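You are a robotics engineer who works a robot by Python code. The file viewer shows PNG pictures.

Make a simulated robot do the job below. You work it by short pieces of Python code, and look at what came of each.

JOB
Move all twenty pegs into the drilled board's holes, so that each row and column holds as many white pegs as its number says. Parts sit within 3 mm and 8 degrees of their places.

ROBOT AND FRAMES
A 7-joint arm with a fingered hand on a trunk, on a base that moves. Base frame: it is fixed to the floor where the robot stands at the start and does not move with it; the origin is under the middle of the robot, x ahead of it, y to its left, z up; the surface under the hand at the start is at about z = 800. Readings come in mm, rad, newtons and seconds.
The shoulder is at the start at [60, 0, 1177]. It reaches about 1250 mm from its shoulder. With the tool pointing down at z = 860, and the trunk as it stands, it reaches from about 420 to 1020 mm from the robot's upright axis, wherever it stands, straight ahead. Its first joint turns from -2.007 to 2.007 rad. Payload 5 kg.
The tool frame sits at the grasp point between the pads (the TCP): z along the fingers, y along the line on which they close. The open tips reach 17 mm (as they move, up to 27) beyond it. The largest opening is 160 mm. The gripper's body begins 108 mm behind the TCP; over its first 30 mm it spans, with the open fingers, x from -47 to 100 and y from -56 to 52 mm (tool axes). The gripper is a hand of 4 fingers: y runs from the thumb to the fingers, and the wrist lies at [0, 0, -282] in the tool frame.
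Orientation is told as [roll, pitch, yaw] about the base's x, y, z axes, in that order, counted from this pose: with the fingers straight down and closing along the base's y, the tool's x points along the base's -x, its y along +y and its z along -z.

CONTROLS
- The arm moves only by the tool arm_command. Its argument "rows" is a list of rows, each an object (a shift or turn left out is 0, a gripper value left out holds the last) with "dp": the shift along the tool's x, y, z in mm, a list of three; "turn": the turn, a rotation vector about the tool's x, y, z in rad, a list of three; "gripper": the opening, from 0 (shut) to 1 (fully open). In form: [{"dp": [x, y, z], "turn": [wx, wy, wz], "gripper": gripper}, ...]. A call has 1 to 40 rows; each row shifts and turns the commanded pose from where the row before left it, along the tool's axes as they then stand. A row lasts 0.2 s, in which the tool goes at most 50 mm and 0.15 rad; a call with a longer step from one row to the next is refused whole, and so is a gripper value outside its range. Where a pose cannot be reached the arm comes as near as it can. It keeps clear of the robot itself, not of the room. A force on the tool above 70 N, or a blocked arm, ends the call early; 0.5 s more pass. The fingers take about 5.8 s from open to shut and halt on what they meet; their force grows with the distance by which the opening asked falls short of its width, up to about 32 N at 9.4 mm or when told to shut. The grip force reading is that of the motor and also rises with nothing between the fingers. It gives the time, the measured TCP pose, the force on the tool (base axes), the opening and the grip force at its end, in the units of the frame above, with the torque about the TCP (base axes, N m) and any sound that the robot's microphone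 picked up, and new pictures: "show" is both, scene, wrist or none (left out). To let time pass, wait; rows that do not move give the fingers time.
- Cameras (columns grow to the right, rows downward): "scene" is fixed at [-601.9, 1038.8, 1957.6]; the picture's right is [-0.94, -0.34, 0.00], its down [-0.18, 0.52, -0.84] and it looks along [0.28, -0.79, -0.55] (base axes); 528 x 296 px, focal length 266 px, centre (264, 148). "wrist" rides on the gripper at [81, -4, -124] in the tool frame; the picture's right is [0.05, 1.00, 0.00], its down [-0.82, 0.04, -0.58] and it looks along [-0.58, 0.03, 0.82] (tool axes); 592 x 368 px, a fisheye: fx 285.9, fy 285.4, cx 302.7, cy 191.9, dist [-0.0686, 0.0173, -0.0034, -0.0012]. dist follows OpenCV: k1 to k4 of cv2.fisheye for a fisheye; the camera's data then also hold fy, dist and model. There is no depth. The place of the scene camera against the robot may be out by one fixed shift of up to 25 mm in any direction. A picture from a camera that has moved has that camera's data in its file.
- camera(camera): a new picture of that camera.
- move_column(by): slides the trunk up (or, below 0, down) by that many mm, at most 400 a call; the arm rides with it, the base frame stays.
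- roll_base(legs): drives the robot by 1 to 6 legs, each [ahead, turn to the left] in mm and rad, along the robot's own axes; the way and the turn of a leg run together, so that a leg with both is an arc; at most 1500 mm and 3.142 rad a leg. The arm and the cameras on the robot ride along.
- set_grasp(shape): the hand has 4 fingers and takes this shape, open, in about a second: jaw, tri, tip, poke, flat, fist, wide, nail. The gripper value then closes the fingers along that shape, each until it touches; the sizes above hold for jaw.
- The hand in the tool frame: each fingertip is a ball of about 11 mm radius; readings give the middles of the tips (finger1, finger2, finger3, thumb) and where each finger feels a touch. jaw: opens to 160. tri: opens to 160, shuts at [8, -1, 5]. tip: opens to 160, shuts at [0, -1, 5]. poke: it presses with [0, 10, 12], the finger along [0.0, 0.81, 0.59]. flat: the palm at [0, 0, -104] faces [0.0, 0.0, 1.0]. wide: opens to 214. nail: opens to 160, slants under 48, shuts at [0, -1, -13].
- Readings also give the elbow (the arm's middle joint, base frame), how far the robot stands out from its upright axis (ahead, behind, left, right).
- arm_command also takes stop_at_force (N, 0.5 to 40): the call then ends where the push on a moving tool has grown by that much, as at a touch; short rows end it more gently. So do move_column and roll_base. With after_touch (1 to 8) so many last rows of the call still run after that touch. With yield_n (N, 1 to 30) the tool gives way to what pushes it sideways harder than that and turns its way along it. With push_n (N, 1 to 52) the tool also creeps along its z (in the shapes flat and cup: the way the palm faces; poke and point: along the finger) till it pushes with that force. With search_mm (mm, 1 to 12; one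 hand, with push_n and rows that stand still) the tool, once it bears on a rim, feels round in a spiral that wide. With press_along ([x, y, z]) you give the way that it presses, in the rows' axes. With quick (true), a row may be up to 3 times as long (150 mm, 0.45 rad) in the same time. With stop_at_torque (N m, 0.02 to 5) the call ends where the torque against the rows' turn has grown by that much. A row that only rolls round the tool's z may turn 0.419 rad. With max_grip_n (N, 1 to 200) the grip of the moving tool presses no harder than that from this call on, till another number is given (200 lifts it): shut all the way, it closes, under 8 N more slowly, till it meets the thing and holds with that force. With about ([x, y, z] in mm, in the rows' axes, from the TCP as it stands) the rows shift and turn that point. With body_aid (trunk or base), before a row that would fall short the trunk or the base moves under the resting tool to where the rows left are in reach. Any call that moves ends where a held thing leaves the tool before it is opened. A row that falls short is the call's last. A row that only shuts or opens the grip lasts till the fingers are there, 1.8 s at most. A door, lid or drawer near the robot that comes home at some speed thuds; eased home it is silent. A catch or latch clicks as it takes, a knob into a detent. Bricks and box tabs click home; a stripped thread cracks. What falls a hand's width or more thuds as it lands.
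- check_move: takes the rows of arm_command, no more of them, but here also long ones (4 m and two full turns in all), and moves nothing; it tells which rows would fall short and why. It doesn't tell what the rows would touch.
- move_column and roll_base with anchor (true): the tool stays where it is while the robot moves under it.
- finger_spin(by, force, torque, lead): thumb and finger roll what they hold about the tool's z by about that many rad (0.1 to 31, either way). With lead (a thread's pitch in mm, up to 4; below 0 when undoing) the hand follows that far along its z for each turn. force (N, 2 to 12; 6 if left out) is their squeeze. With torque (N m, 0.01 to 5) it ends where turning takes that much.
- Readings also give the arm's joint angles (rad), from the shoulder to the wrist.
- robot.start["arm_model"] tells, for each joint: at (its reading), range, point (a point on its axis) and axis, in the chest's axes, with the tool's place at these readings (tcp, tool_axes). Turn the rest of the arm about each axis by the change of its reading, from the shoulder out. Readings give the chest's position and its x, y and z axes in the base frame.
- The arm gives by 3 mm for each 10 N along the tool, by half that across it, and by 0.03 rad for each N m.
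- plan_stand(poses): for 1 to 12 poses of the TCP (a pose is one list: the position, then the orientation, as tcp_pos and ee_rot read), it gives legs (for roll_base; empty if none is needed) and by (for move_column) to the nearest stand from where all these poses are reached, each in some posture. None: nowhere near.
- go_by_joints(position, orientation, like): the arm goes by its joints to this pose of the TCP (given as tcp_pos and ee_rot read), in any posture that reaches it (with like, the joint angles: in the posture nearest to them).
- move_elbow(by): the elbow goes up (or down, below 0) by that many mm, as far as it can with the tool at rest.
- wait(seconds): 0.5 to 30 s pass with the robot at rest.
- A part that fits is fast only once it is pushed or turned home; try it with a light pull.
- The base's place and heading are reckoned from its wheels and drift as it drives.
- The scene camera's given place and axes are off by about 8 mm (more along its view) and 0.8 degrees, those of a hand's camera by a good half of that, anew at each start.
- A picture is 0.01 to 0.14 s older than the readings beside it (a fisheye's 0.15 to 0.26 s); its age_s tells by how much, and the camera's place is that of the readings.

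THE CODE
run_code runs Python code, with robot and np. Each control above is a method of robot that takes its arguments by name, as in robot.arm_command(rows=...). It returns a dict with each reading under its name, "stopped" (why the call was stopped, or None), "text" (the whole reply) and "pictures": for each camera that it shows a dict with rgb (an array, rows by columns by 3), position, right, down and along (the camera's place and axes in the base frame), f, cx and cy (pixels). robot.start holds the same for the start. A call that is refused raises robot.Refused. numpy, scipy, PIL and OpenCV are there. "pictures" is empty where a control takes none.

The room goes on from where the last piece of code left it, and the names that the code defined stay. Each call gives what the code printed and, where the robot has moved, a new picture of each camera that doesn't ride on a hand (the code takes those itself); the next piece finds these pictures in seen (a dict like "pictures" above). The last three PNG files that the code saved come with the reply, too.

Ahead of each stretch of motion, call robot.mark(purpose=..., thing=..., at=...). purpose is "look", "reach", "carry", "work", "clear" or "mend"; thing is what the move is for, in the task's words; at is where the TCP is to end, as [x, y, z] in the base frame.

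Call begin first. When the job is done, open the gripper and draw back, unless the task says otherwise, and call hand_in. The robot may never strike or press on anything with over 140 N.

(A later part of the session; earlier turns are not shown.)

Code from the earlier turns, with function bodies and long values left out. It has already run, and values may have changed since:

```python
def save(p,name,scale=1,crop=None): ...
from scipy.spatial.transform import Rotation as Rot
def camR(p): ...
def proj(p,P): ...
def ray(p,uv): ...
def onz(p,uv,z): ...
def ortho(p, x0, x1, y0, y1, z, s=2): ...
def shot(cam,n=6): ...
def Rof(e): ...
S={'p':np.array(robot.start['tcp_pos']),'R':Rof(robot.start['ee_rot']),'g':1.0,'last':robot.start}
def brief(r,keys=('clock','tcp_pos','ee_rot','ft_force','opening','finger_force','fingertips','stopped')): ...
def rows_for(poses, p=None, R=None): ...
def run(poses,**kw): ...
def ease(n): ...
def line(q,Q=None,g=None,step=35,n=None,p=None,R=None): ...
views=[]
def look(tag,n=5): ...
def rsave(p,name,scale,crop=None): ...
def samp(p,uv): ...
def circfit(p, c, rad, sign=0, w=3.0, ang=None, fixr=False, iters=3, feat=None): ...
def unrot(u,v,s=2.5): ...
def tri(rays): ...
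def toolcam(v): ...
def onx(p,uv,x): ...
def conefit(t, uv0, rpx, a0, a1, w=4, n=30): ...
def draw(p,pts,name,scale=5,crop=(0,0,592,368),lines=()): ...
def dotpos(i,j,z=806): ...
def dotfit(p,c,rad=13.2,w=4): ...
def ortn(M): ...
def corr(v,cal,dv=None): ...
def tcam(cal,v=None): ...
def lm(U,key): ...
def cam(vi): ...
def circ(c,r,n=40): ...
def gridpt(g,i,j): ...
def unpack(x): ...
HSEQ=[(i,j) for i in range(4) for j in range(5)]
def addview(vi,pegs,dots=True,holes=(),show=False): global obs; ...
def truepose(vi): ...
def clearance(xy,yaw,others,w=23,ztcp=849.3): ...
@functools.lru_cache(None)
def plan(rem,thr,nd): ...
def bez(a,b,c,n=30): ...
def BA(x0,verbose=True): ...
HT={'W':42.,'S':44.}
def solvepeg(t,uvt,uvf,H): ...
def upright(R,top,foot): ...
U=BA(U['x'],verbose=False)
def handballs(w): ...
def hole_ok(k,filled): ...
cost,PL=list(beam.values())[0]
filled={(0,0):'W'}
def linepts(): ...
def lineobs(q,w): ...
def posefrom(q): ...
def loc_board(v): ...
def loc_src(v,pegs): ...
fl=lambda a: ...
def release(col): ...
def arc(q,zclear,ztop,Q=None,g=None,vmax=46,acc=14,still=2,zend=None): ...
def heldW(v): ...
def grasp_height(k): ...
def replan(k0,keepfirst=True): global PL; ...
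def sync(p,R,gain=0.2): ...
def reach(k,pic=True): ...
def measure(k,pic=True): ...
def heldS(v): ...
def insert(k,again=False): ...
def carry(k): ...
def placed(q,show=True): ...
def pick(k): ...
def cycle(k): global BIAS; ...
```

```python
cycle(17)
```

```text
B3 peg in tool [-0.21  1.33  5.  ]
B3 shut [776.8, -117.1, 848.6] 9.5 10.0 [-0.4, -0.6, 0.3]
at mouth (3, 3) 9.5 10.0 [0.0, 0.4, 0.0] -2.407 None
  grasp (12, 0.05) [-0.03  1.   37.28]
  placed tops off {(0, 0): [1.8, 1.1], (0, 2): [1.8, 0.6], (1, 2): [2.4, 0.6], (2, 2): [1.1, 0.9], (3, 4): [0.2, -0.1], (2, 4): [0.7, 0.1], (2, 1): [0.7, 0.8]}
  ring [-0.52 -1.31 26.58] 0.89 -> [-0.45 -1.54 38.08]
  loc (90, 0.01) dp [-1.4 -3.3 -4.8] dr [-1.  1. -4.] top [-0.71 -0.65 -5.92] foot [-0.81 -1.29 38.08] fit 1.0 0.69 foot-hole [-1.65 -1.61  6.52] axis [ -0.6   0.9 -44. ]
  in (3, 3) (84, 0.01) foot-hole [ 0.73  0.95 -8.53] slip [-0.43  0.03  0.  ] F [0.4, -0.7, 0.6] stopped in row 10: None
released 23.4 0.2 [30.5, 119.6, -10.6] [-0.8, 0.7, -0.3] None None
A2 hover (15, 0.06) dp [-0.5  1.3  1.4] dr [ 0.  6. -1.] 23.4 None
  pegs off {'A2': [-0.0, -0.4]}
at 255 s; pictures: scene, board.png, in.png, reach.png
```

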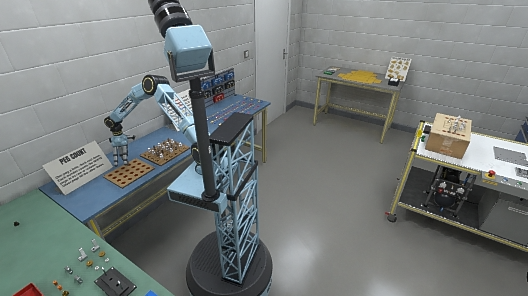

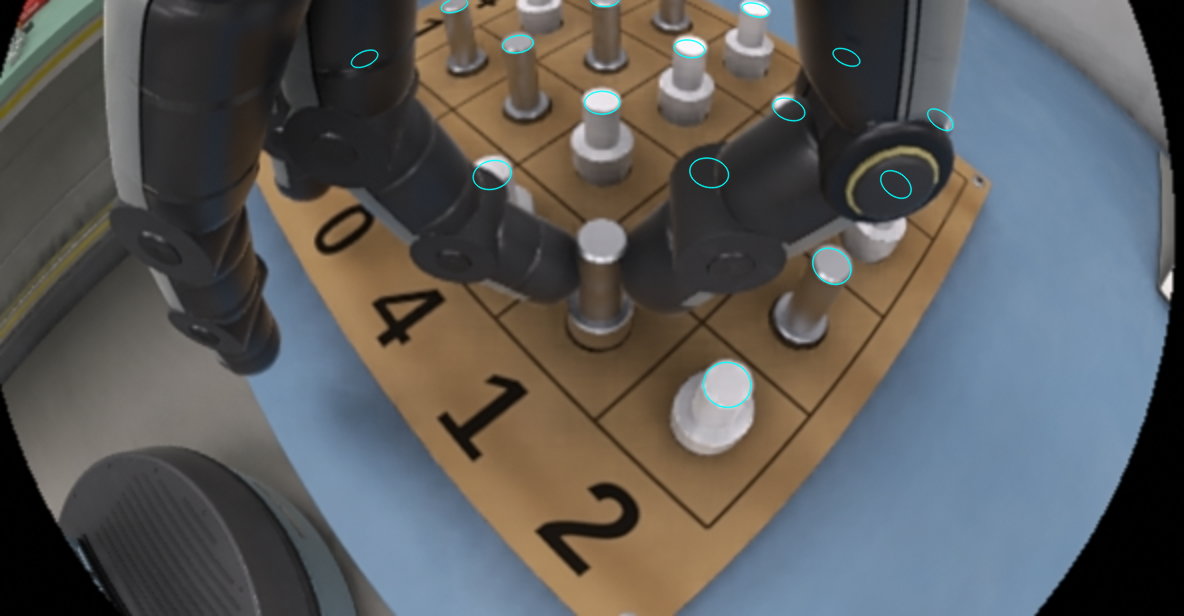

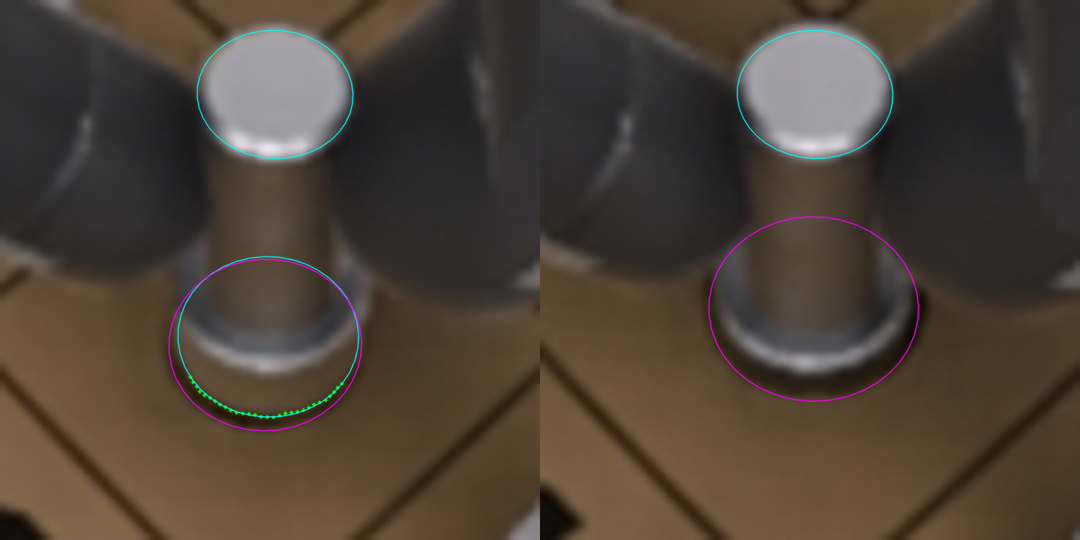

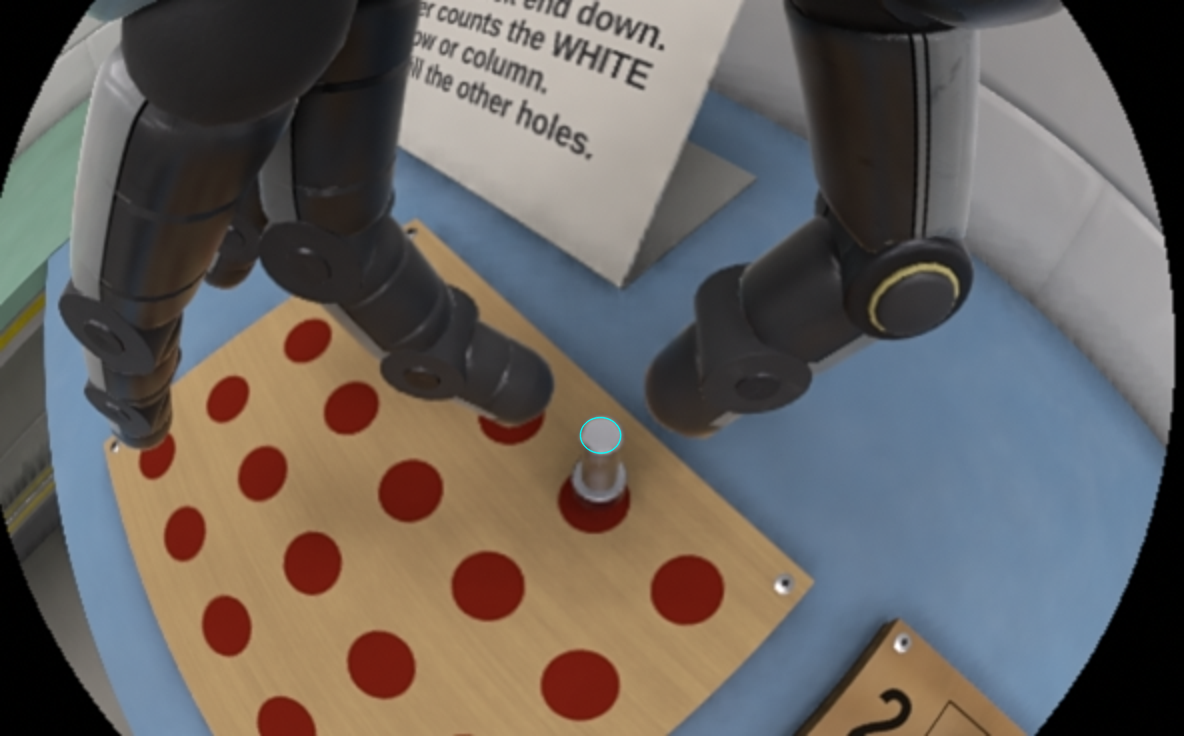

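```python
PRE=np.array([-.2,1.6,2.0]); cycle(18)
if len(filled)==20 and S['last']['opening']>17:
    end=np.array([620,-375,985.]); robot.mark(purpose='clear',thing='drilled board',at=fl(end))
    p0=S['p'].copy(); Rs=S['R']; a=np.r_[p0[:2],895]
    ps=[(p0+[0,0,8],Rs,None),(p0+[0,0,28],Rs,None),(a,Rs,None)]
    rv=Rot.from_matrix(Rs.T@Rof([0,0,0.0])).as_rotvec(); b=np.r_[p0[:2],950]
    for s in np.sin(np.linspace(0,np.pi/2,10))[1:]:
        ps.append(((1-s)**2*a+2*s*(1-s)*b+s*s*end,Rs@Rot.from_rotvec(rv*s).as_matrix(),1.0))
    r=run(ps+[ps[-1]]*2); brief(r)
    v=look('end',12); rsave(v,'end.png',2.5)
```

```text
A2 peg in tool [ 0.49 -0.82  5.  ]
A2 shut [830.4, -125.0, 850.8] 9.7 10.3 [-0.7, 0.4, 0.5]
at mouth (3, 1) 9.6 9.8 [0.3, -0.6, 0.0] -2.267 None
  grasp (13, 0.05) [ 0.02 -0.77 39.14]
  placed tops off {(0, 0): [1.8, 0.1], (1, 4): [1.1, -1.3], (1, 3): [1.2, -0.7], (1, 0): [1.2, 0.2], (2, 2): [0.6, 0.1], (2, 4): [0.5, -0.3], (3, 2): [0.6, 0.4], (2, 0): [0.9, 0.7], (3, 3): [0.1, 0.1]}
  ring [-0.68 -1.64 28.44] 0.97 -> [-0.66 -2.24 39.94]
  loc (124, 0.04) dp [ 0.4 -0.8 -1.6] dr [-0.  2.  1.] top [-0.73  0.08 -4.06] foot [-0.96 -1.94 39.94] fit 1.0 0.67 foot-hole [0.77 1.01 9.15] axis [  0.1  -0.1 -44. ]
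  in (3, 1) (112, 0.03) foot-hole [ 0.1   0.15 -8.35] slip [-0.19 -0.14  0.  ] F [-0.2, -0.2, 1.2] stopped in row 10: None
released 23.5 0.1 [29.1, 121.3, -12.9] [-0.7, -0.2, 0.4] None None
{'clock': 267.0, 'tcp_pos': [617.9, -373.7, 984.3], 'ee_rot': [0.003, -0.005, 0.0], 'ft_force': [0.0, -0.1, 0.8], 'opening': 160.2, 'finger_force': 0.1, 'fingertips': [[29.4, 125.6, -15.9], [0.1, 91.3, 6.1], [-30.2, 123.6, -14.9], [0.3, -92.3, 4.7]], 'stopped': None}
at 267 s; pictures: scene, board.png, in.png, end.png
```

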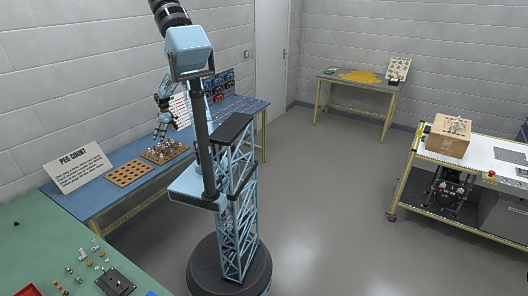

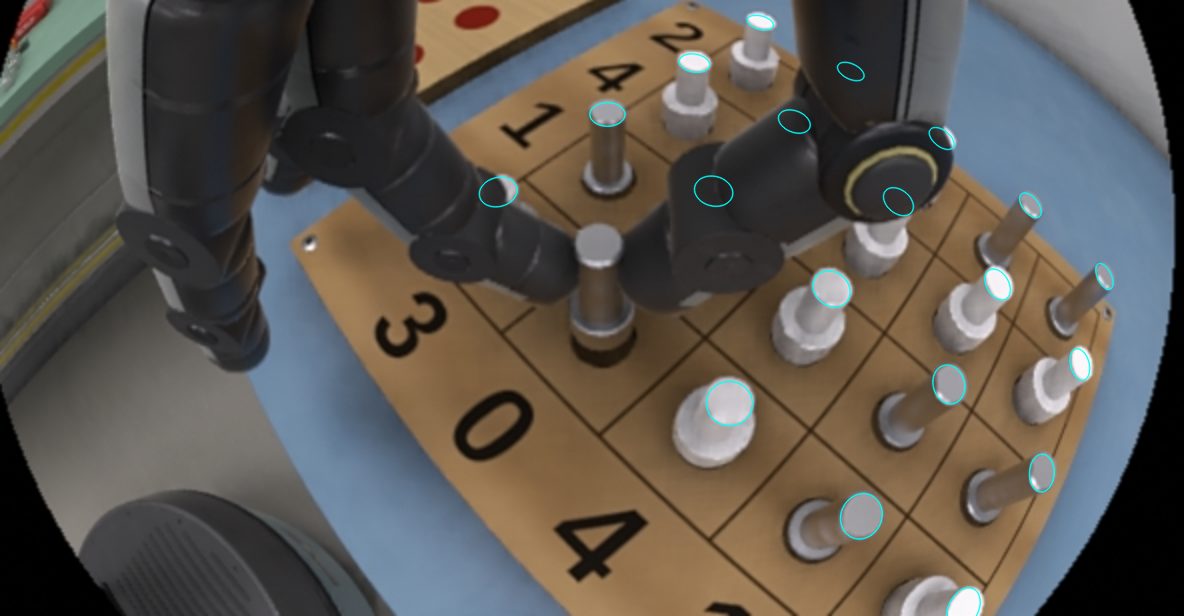

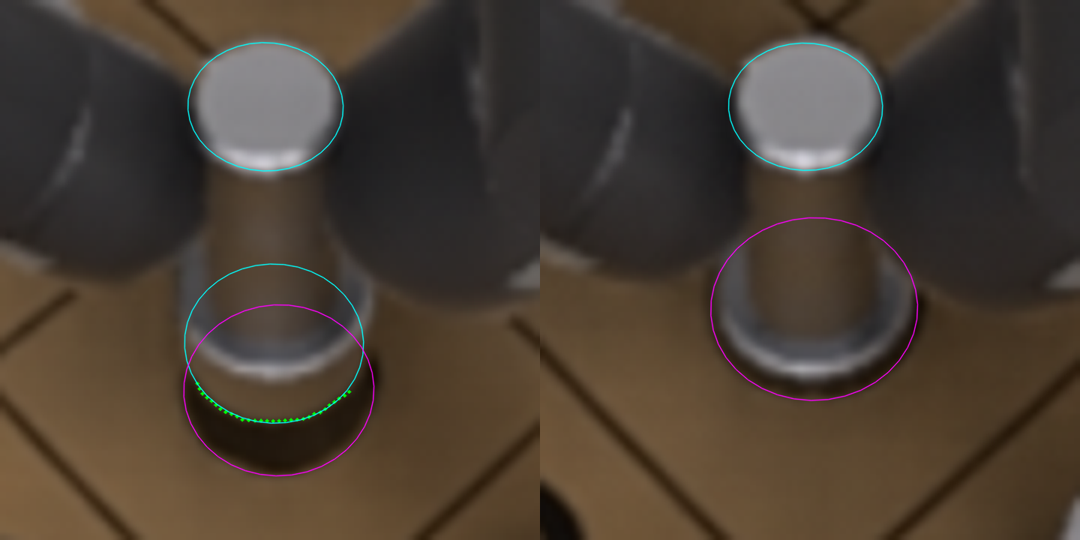

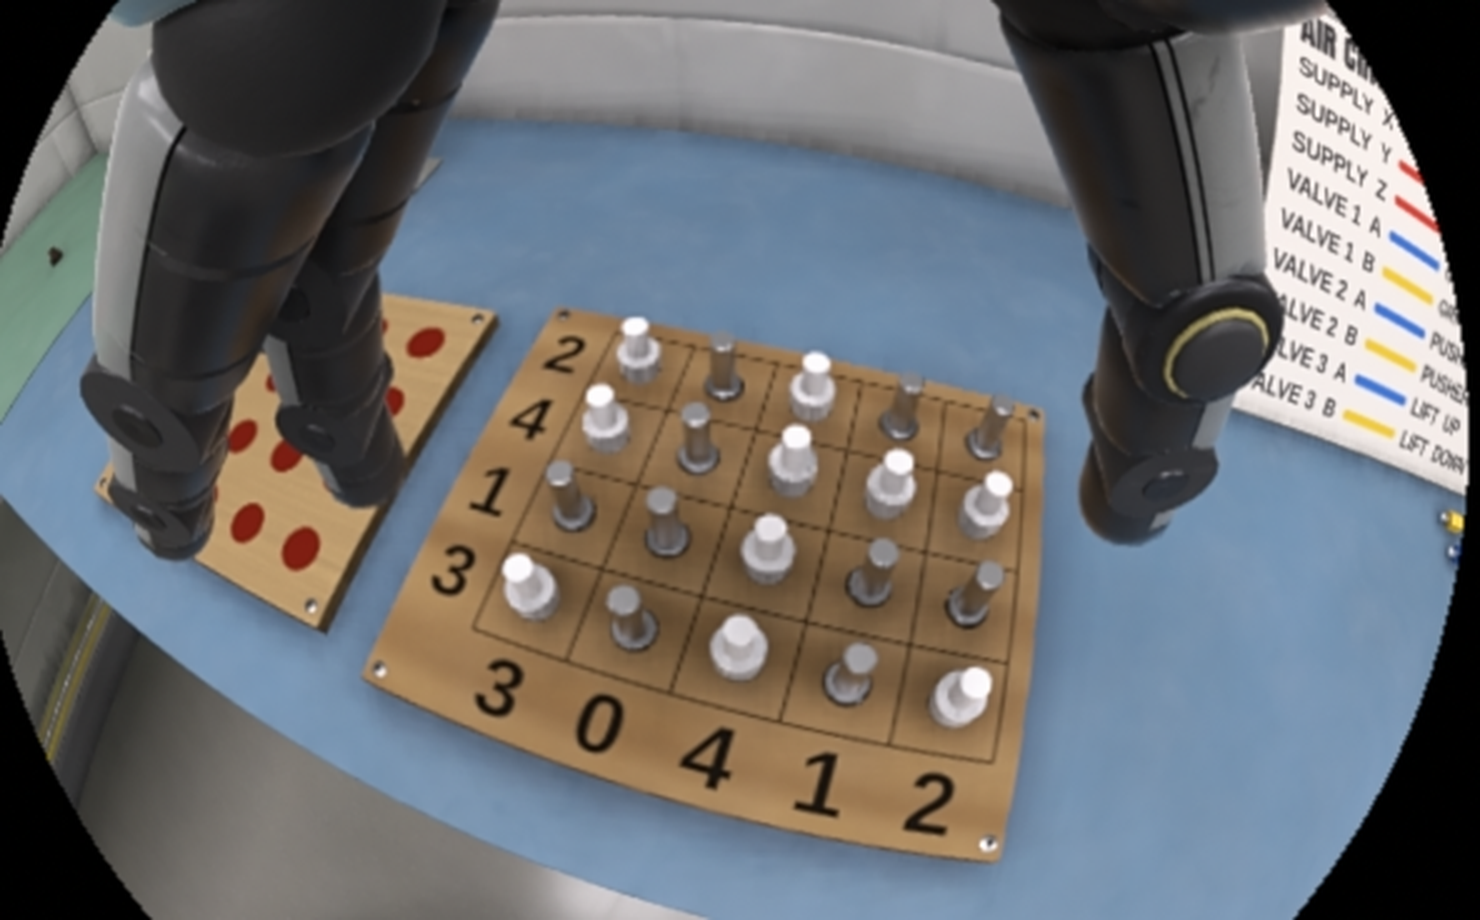

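```python
q=loc_board(views[-1]); print(q['info'])
order=[(0,0)]+[p_[4] for p_ in PL]
Qs=[(order.index((int(v['tag'][5]),int(v['tag'][6]))),loc_board(v)) for v in views if v['tag'].startswith('mouth')]+[(99,q)]
W=np.zeros((4,5),int)
for h in HSEQ:
    c=filled[h]; P=gridpt(U['hg'],*h)+[0,0,HT[c]-8]; f=circfit(q,P,6.1,-1,w=2.5); W[h]=samp(q,f['uv'][None])[0].mean()>200
    rays=[]
    for k,qq in Qs:
        u=proj(qq,P)
        if k>order.index(h) and 12<u[1]<356 and np.hypot(u[0]-302,u[1]-190)<265:
            g=circfit(qq,P,6.1,-1,w=2.5)
            if g and g['inl']>.65 and 5.4<g['r']<6.9: rays.append((qq['position'],ray(qq,g['uv'])))
    X=tri(rays)[0]-P if len(rays)>1 else None
    print(h,c,'last picture off',(f['c']-P)[:2].round(1),'3D off',None if X is None else X.round(1),len(rays))
print(W,W.sum(1),W.sum(0))
draw(q,[],'end.png',5,(140,110,430,350),[proj(q,circ(gridpt(U['hg'],*h)+[0,0,HT[c]-8],6)) for h,c in filled.items()]);
```

```text
(171, 0.09, array([ 0.208, -0.345, -0.054,  0.   ,  0.002,  0.001]))
(0, 0) W last picture off [1.1 0. ] 3D off [-0.4 -0.4  1.5] 10
(0, 1) S last picture off [-1.5  0.6] 3D off None 1
(0, 2) W last picture off [1. 0.] 3D off [-0.3  0.2  1.4] 12
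(0, 3) S last picture off [-0.7  0.1] 3D off [ 0.  -0.3  0.9] 5
(0, 4) S last picture off [-1.7  0.1] 3D off [-0.4 -0.1  0.7] 4
(1, 0) W last picture off [0.6 0.4] 3D off [-0.5 -0.2  1.5] 7
(1, 1) S last picture off [ 0.5 -0.5] 3D off [ 0.2 -0.6  0.4] 2
(1, 2) W last picture off [ 1.6 -0.2] 3D off [ 0.6 -0.1  1.4] 12
(1, 3) W last picture off [ 0.8 -0.5] 3D off [-0.1 -0.2  1.4] 11
(1, 4) W last picture off [ 1.  -1.3] 3D off [-0.  -0.4  1.4] 10
(2, 0) S last picture off [0.7 0.2] 3D off None 1
(2, 1) S last picture off [0.1 0.1] 3D off [-0.6 -0.2  1.3] 3
(2, 2) W last picture off [0.8 0.2] 3D off [-0.2  0.2  1.5] 8
(2, 3) S last picture off [ 0.1 -0.3] 3D off [ 0.1 -0.5  0.2] 2
(2, 4) S last picture off [0.6 0.3] 3D off [ 0.5 -0.   0.5] 5
(3, 0) W last picture off [0.4 0.7] 3D off [-0.4  0.   1.3] 3
(3, 1) S last picture off [-0.5  0.1] 3D off None 1
(3, 2) W last picture off [1.  0.4] 3D off [0.2 0.4 1.6] 4
(3, 3) S last picture off [0.4 0.2] 3D off [-0.2  0.5  2.1] 2
(3, 4) W last picture off [ 0.2 -0.5] 3D off [-0.3 -0.1  1.6] 5
[[1 0 1 0 0]
 [1 0 1 1 1]
 [0 0 1 0 0]
 [1 0 1 0 1]] [2 4 1 3] [3 0 4 1 2]
at 267 s; pictures: end.png
```

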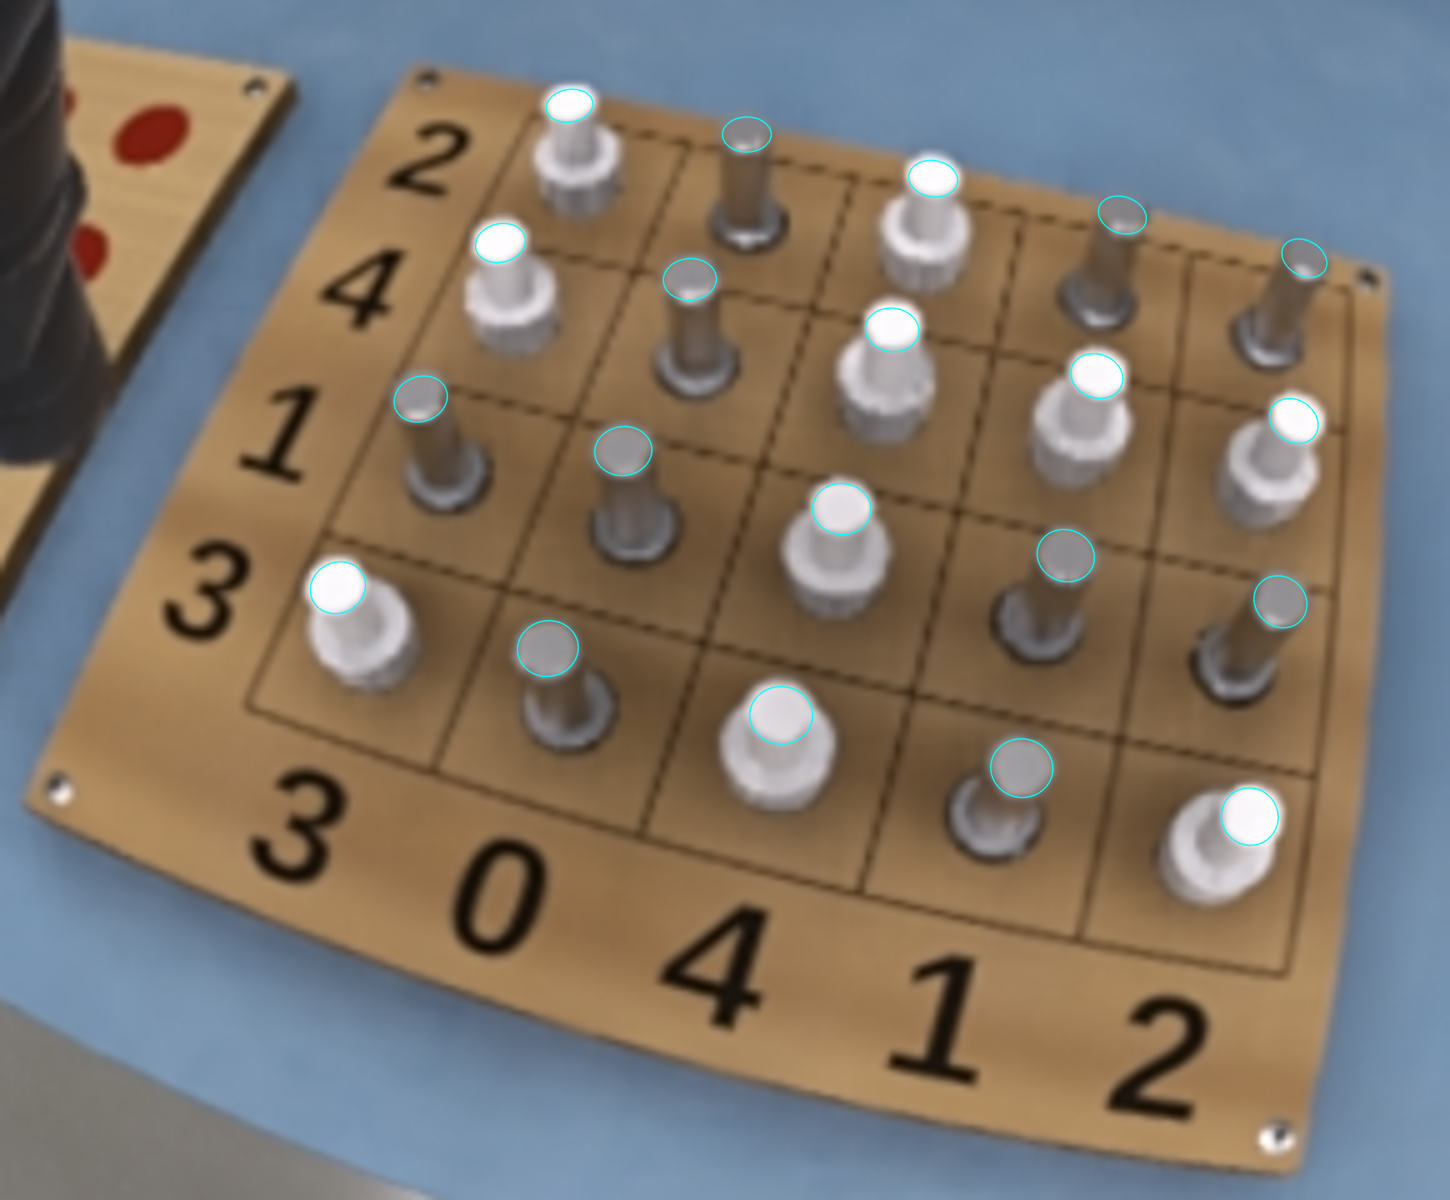

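Request:
hand_in()

```text
Handed in.
```

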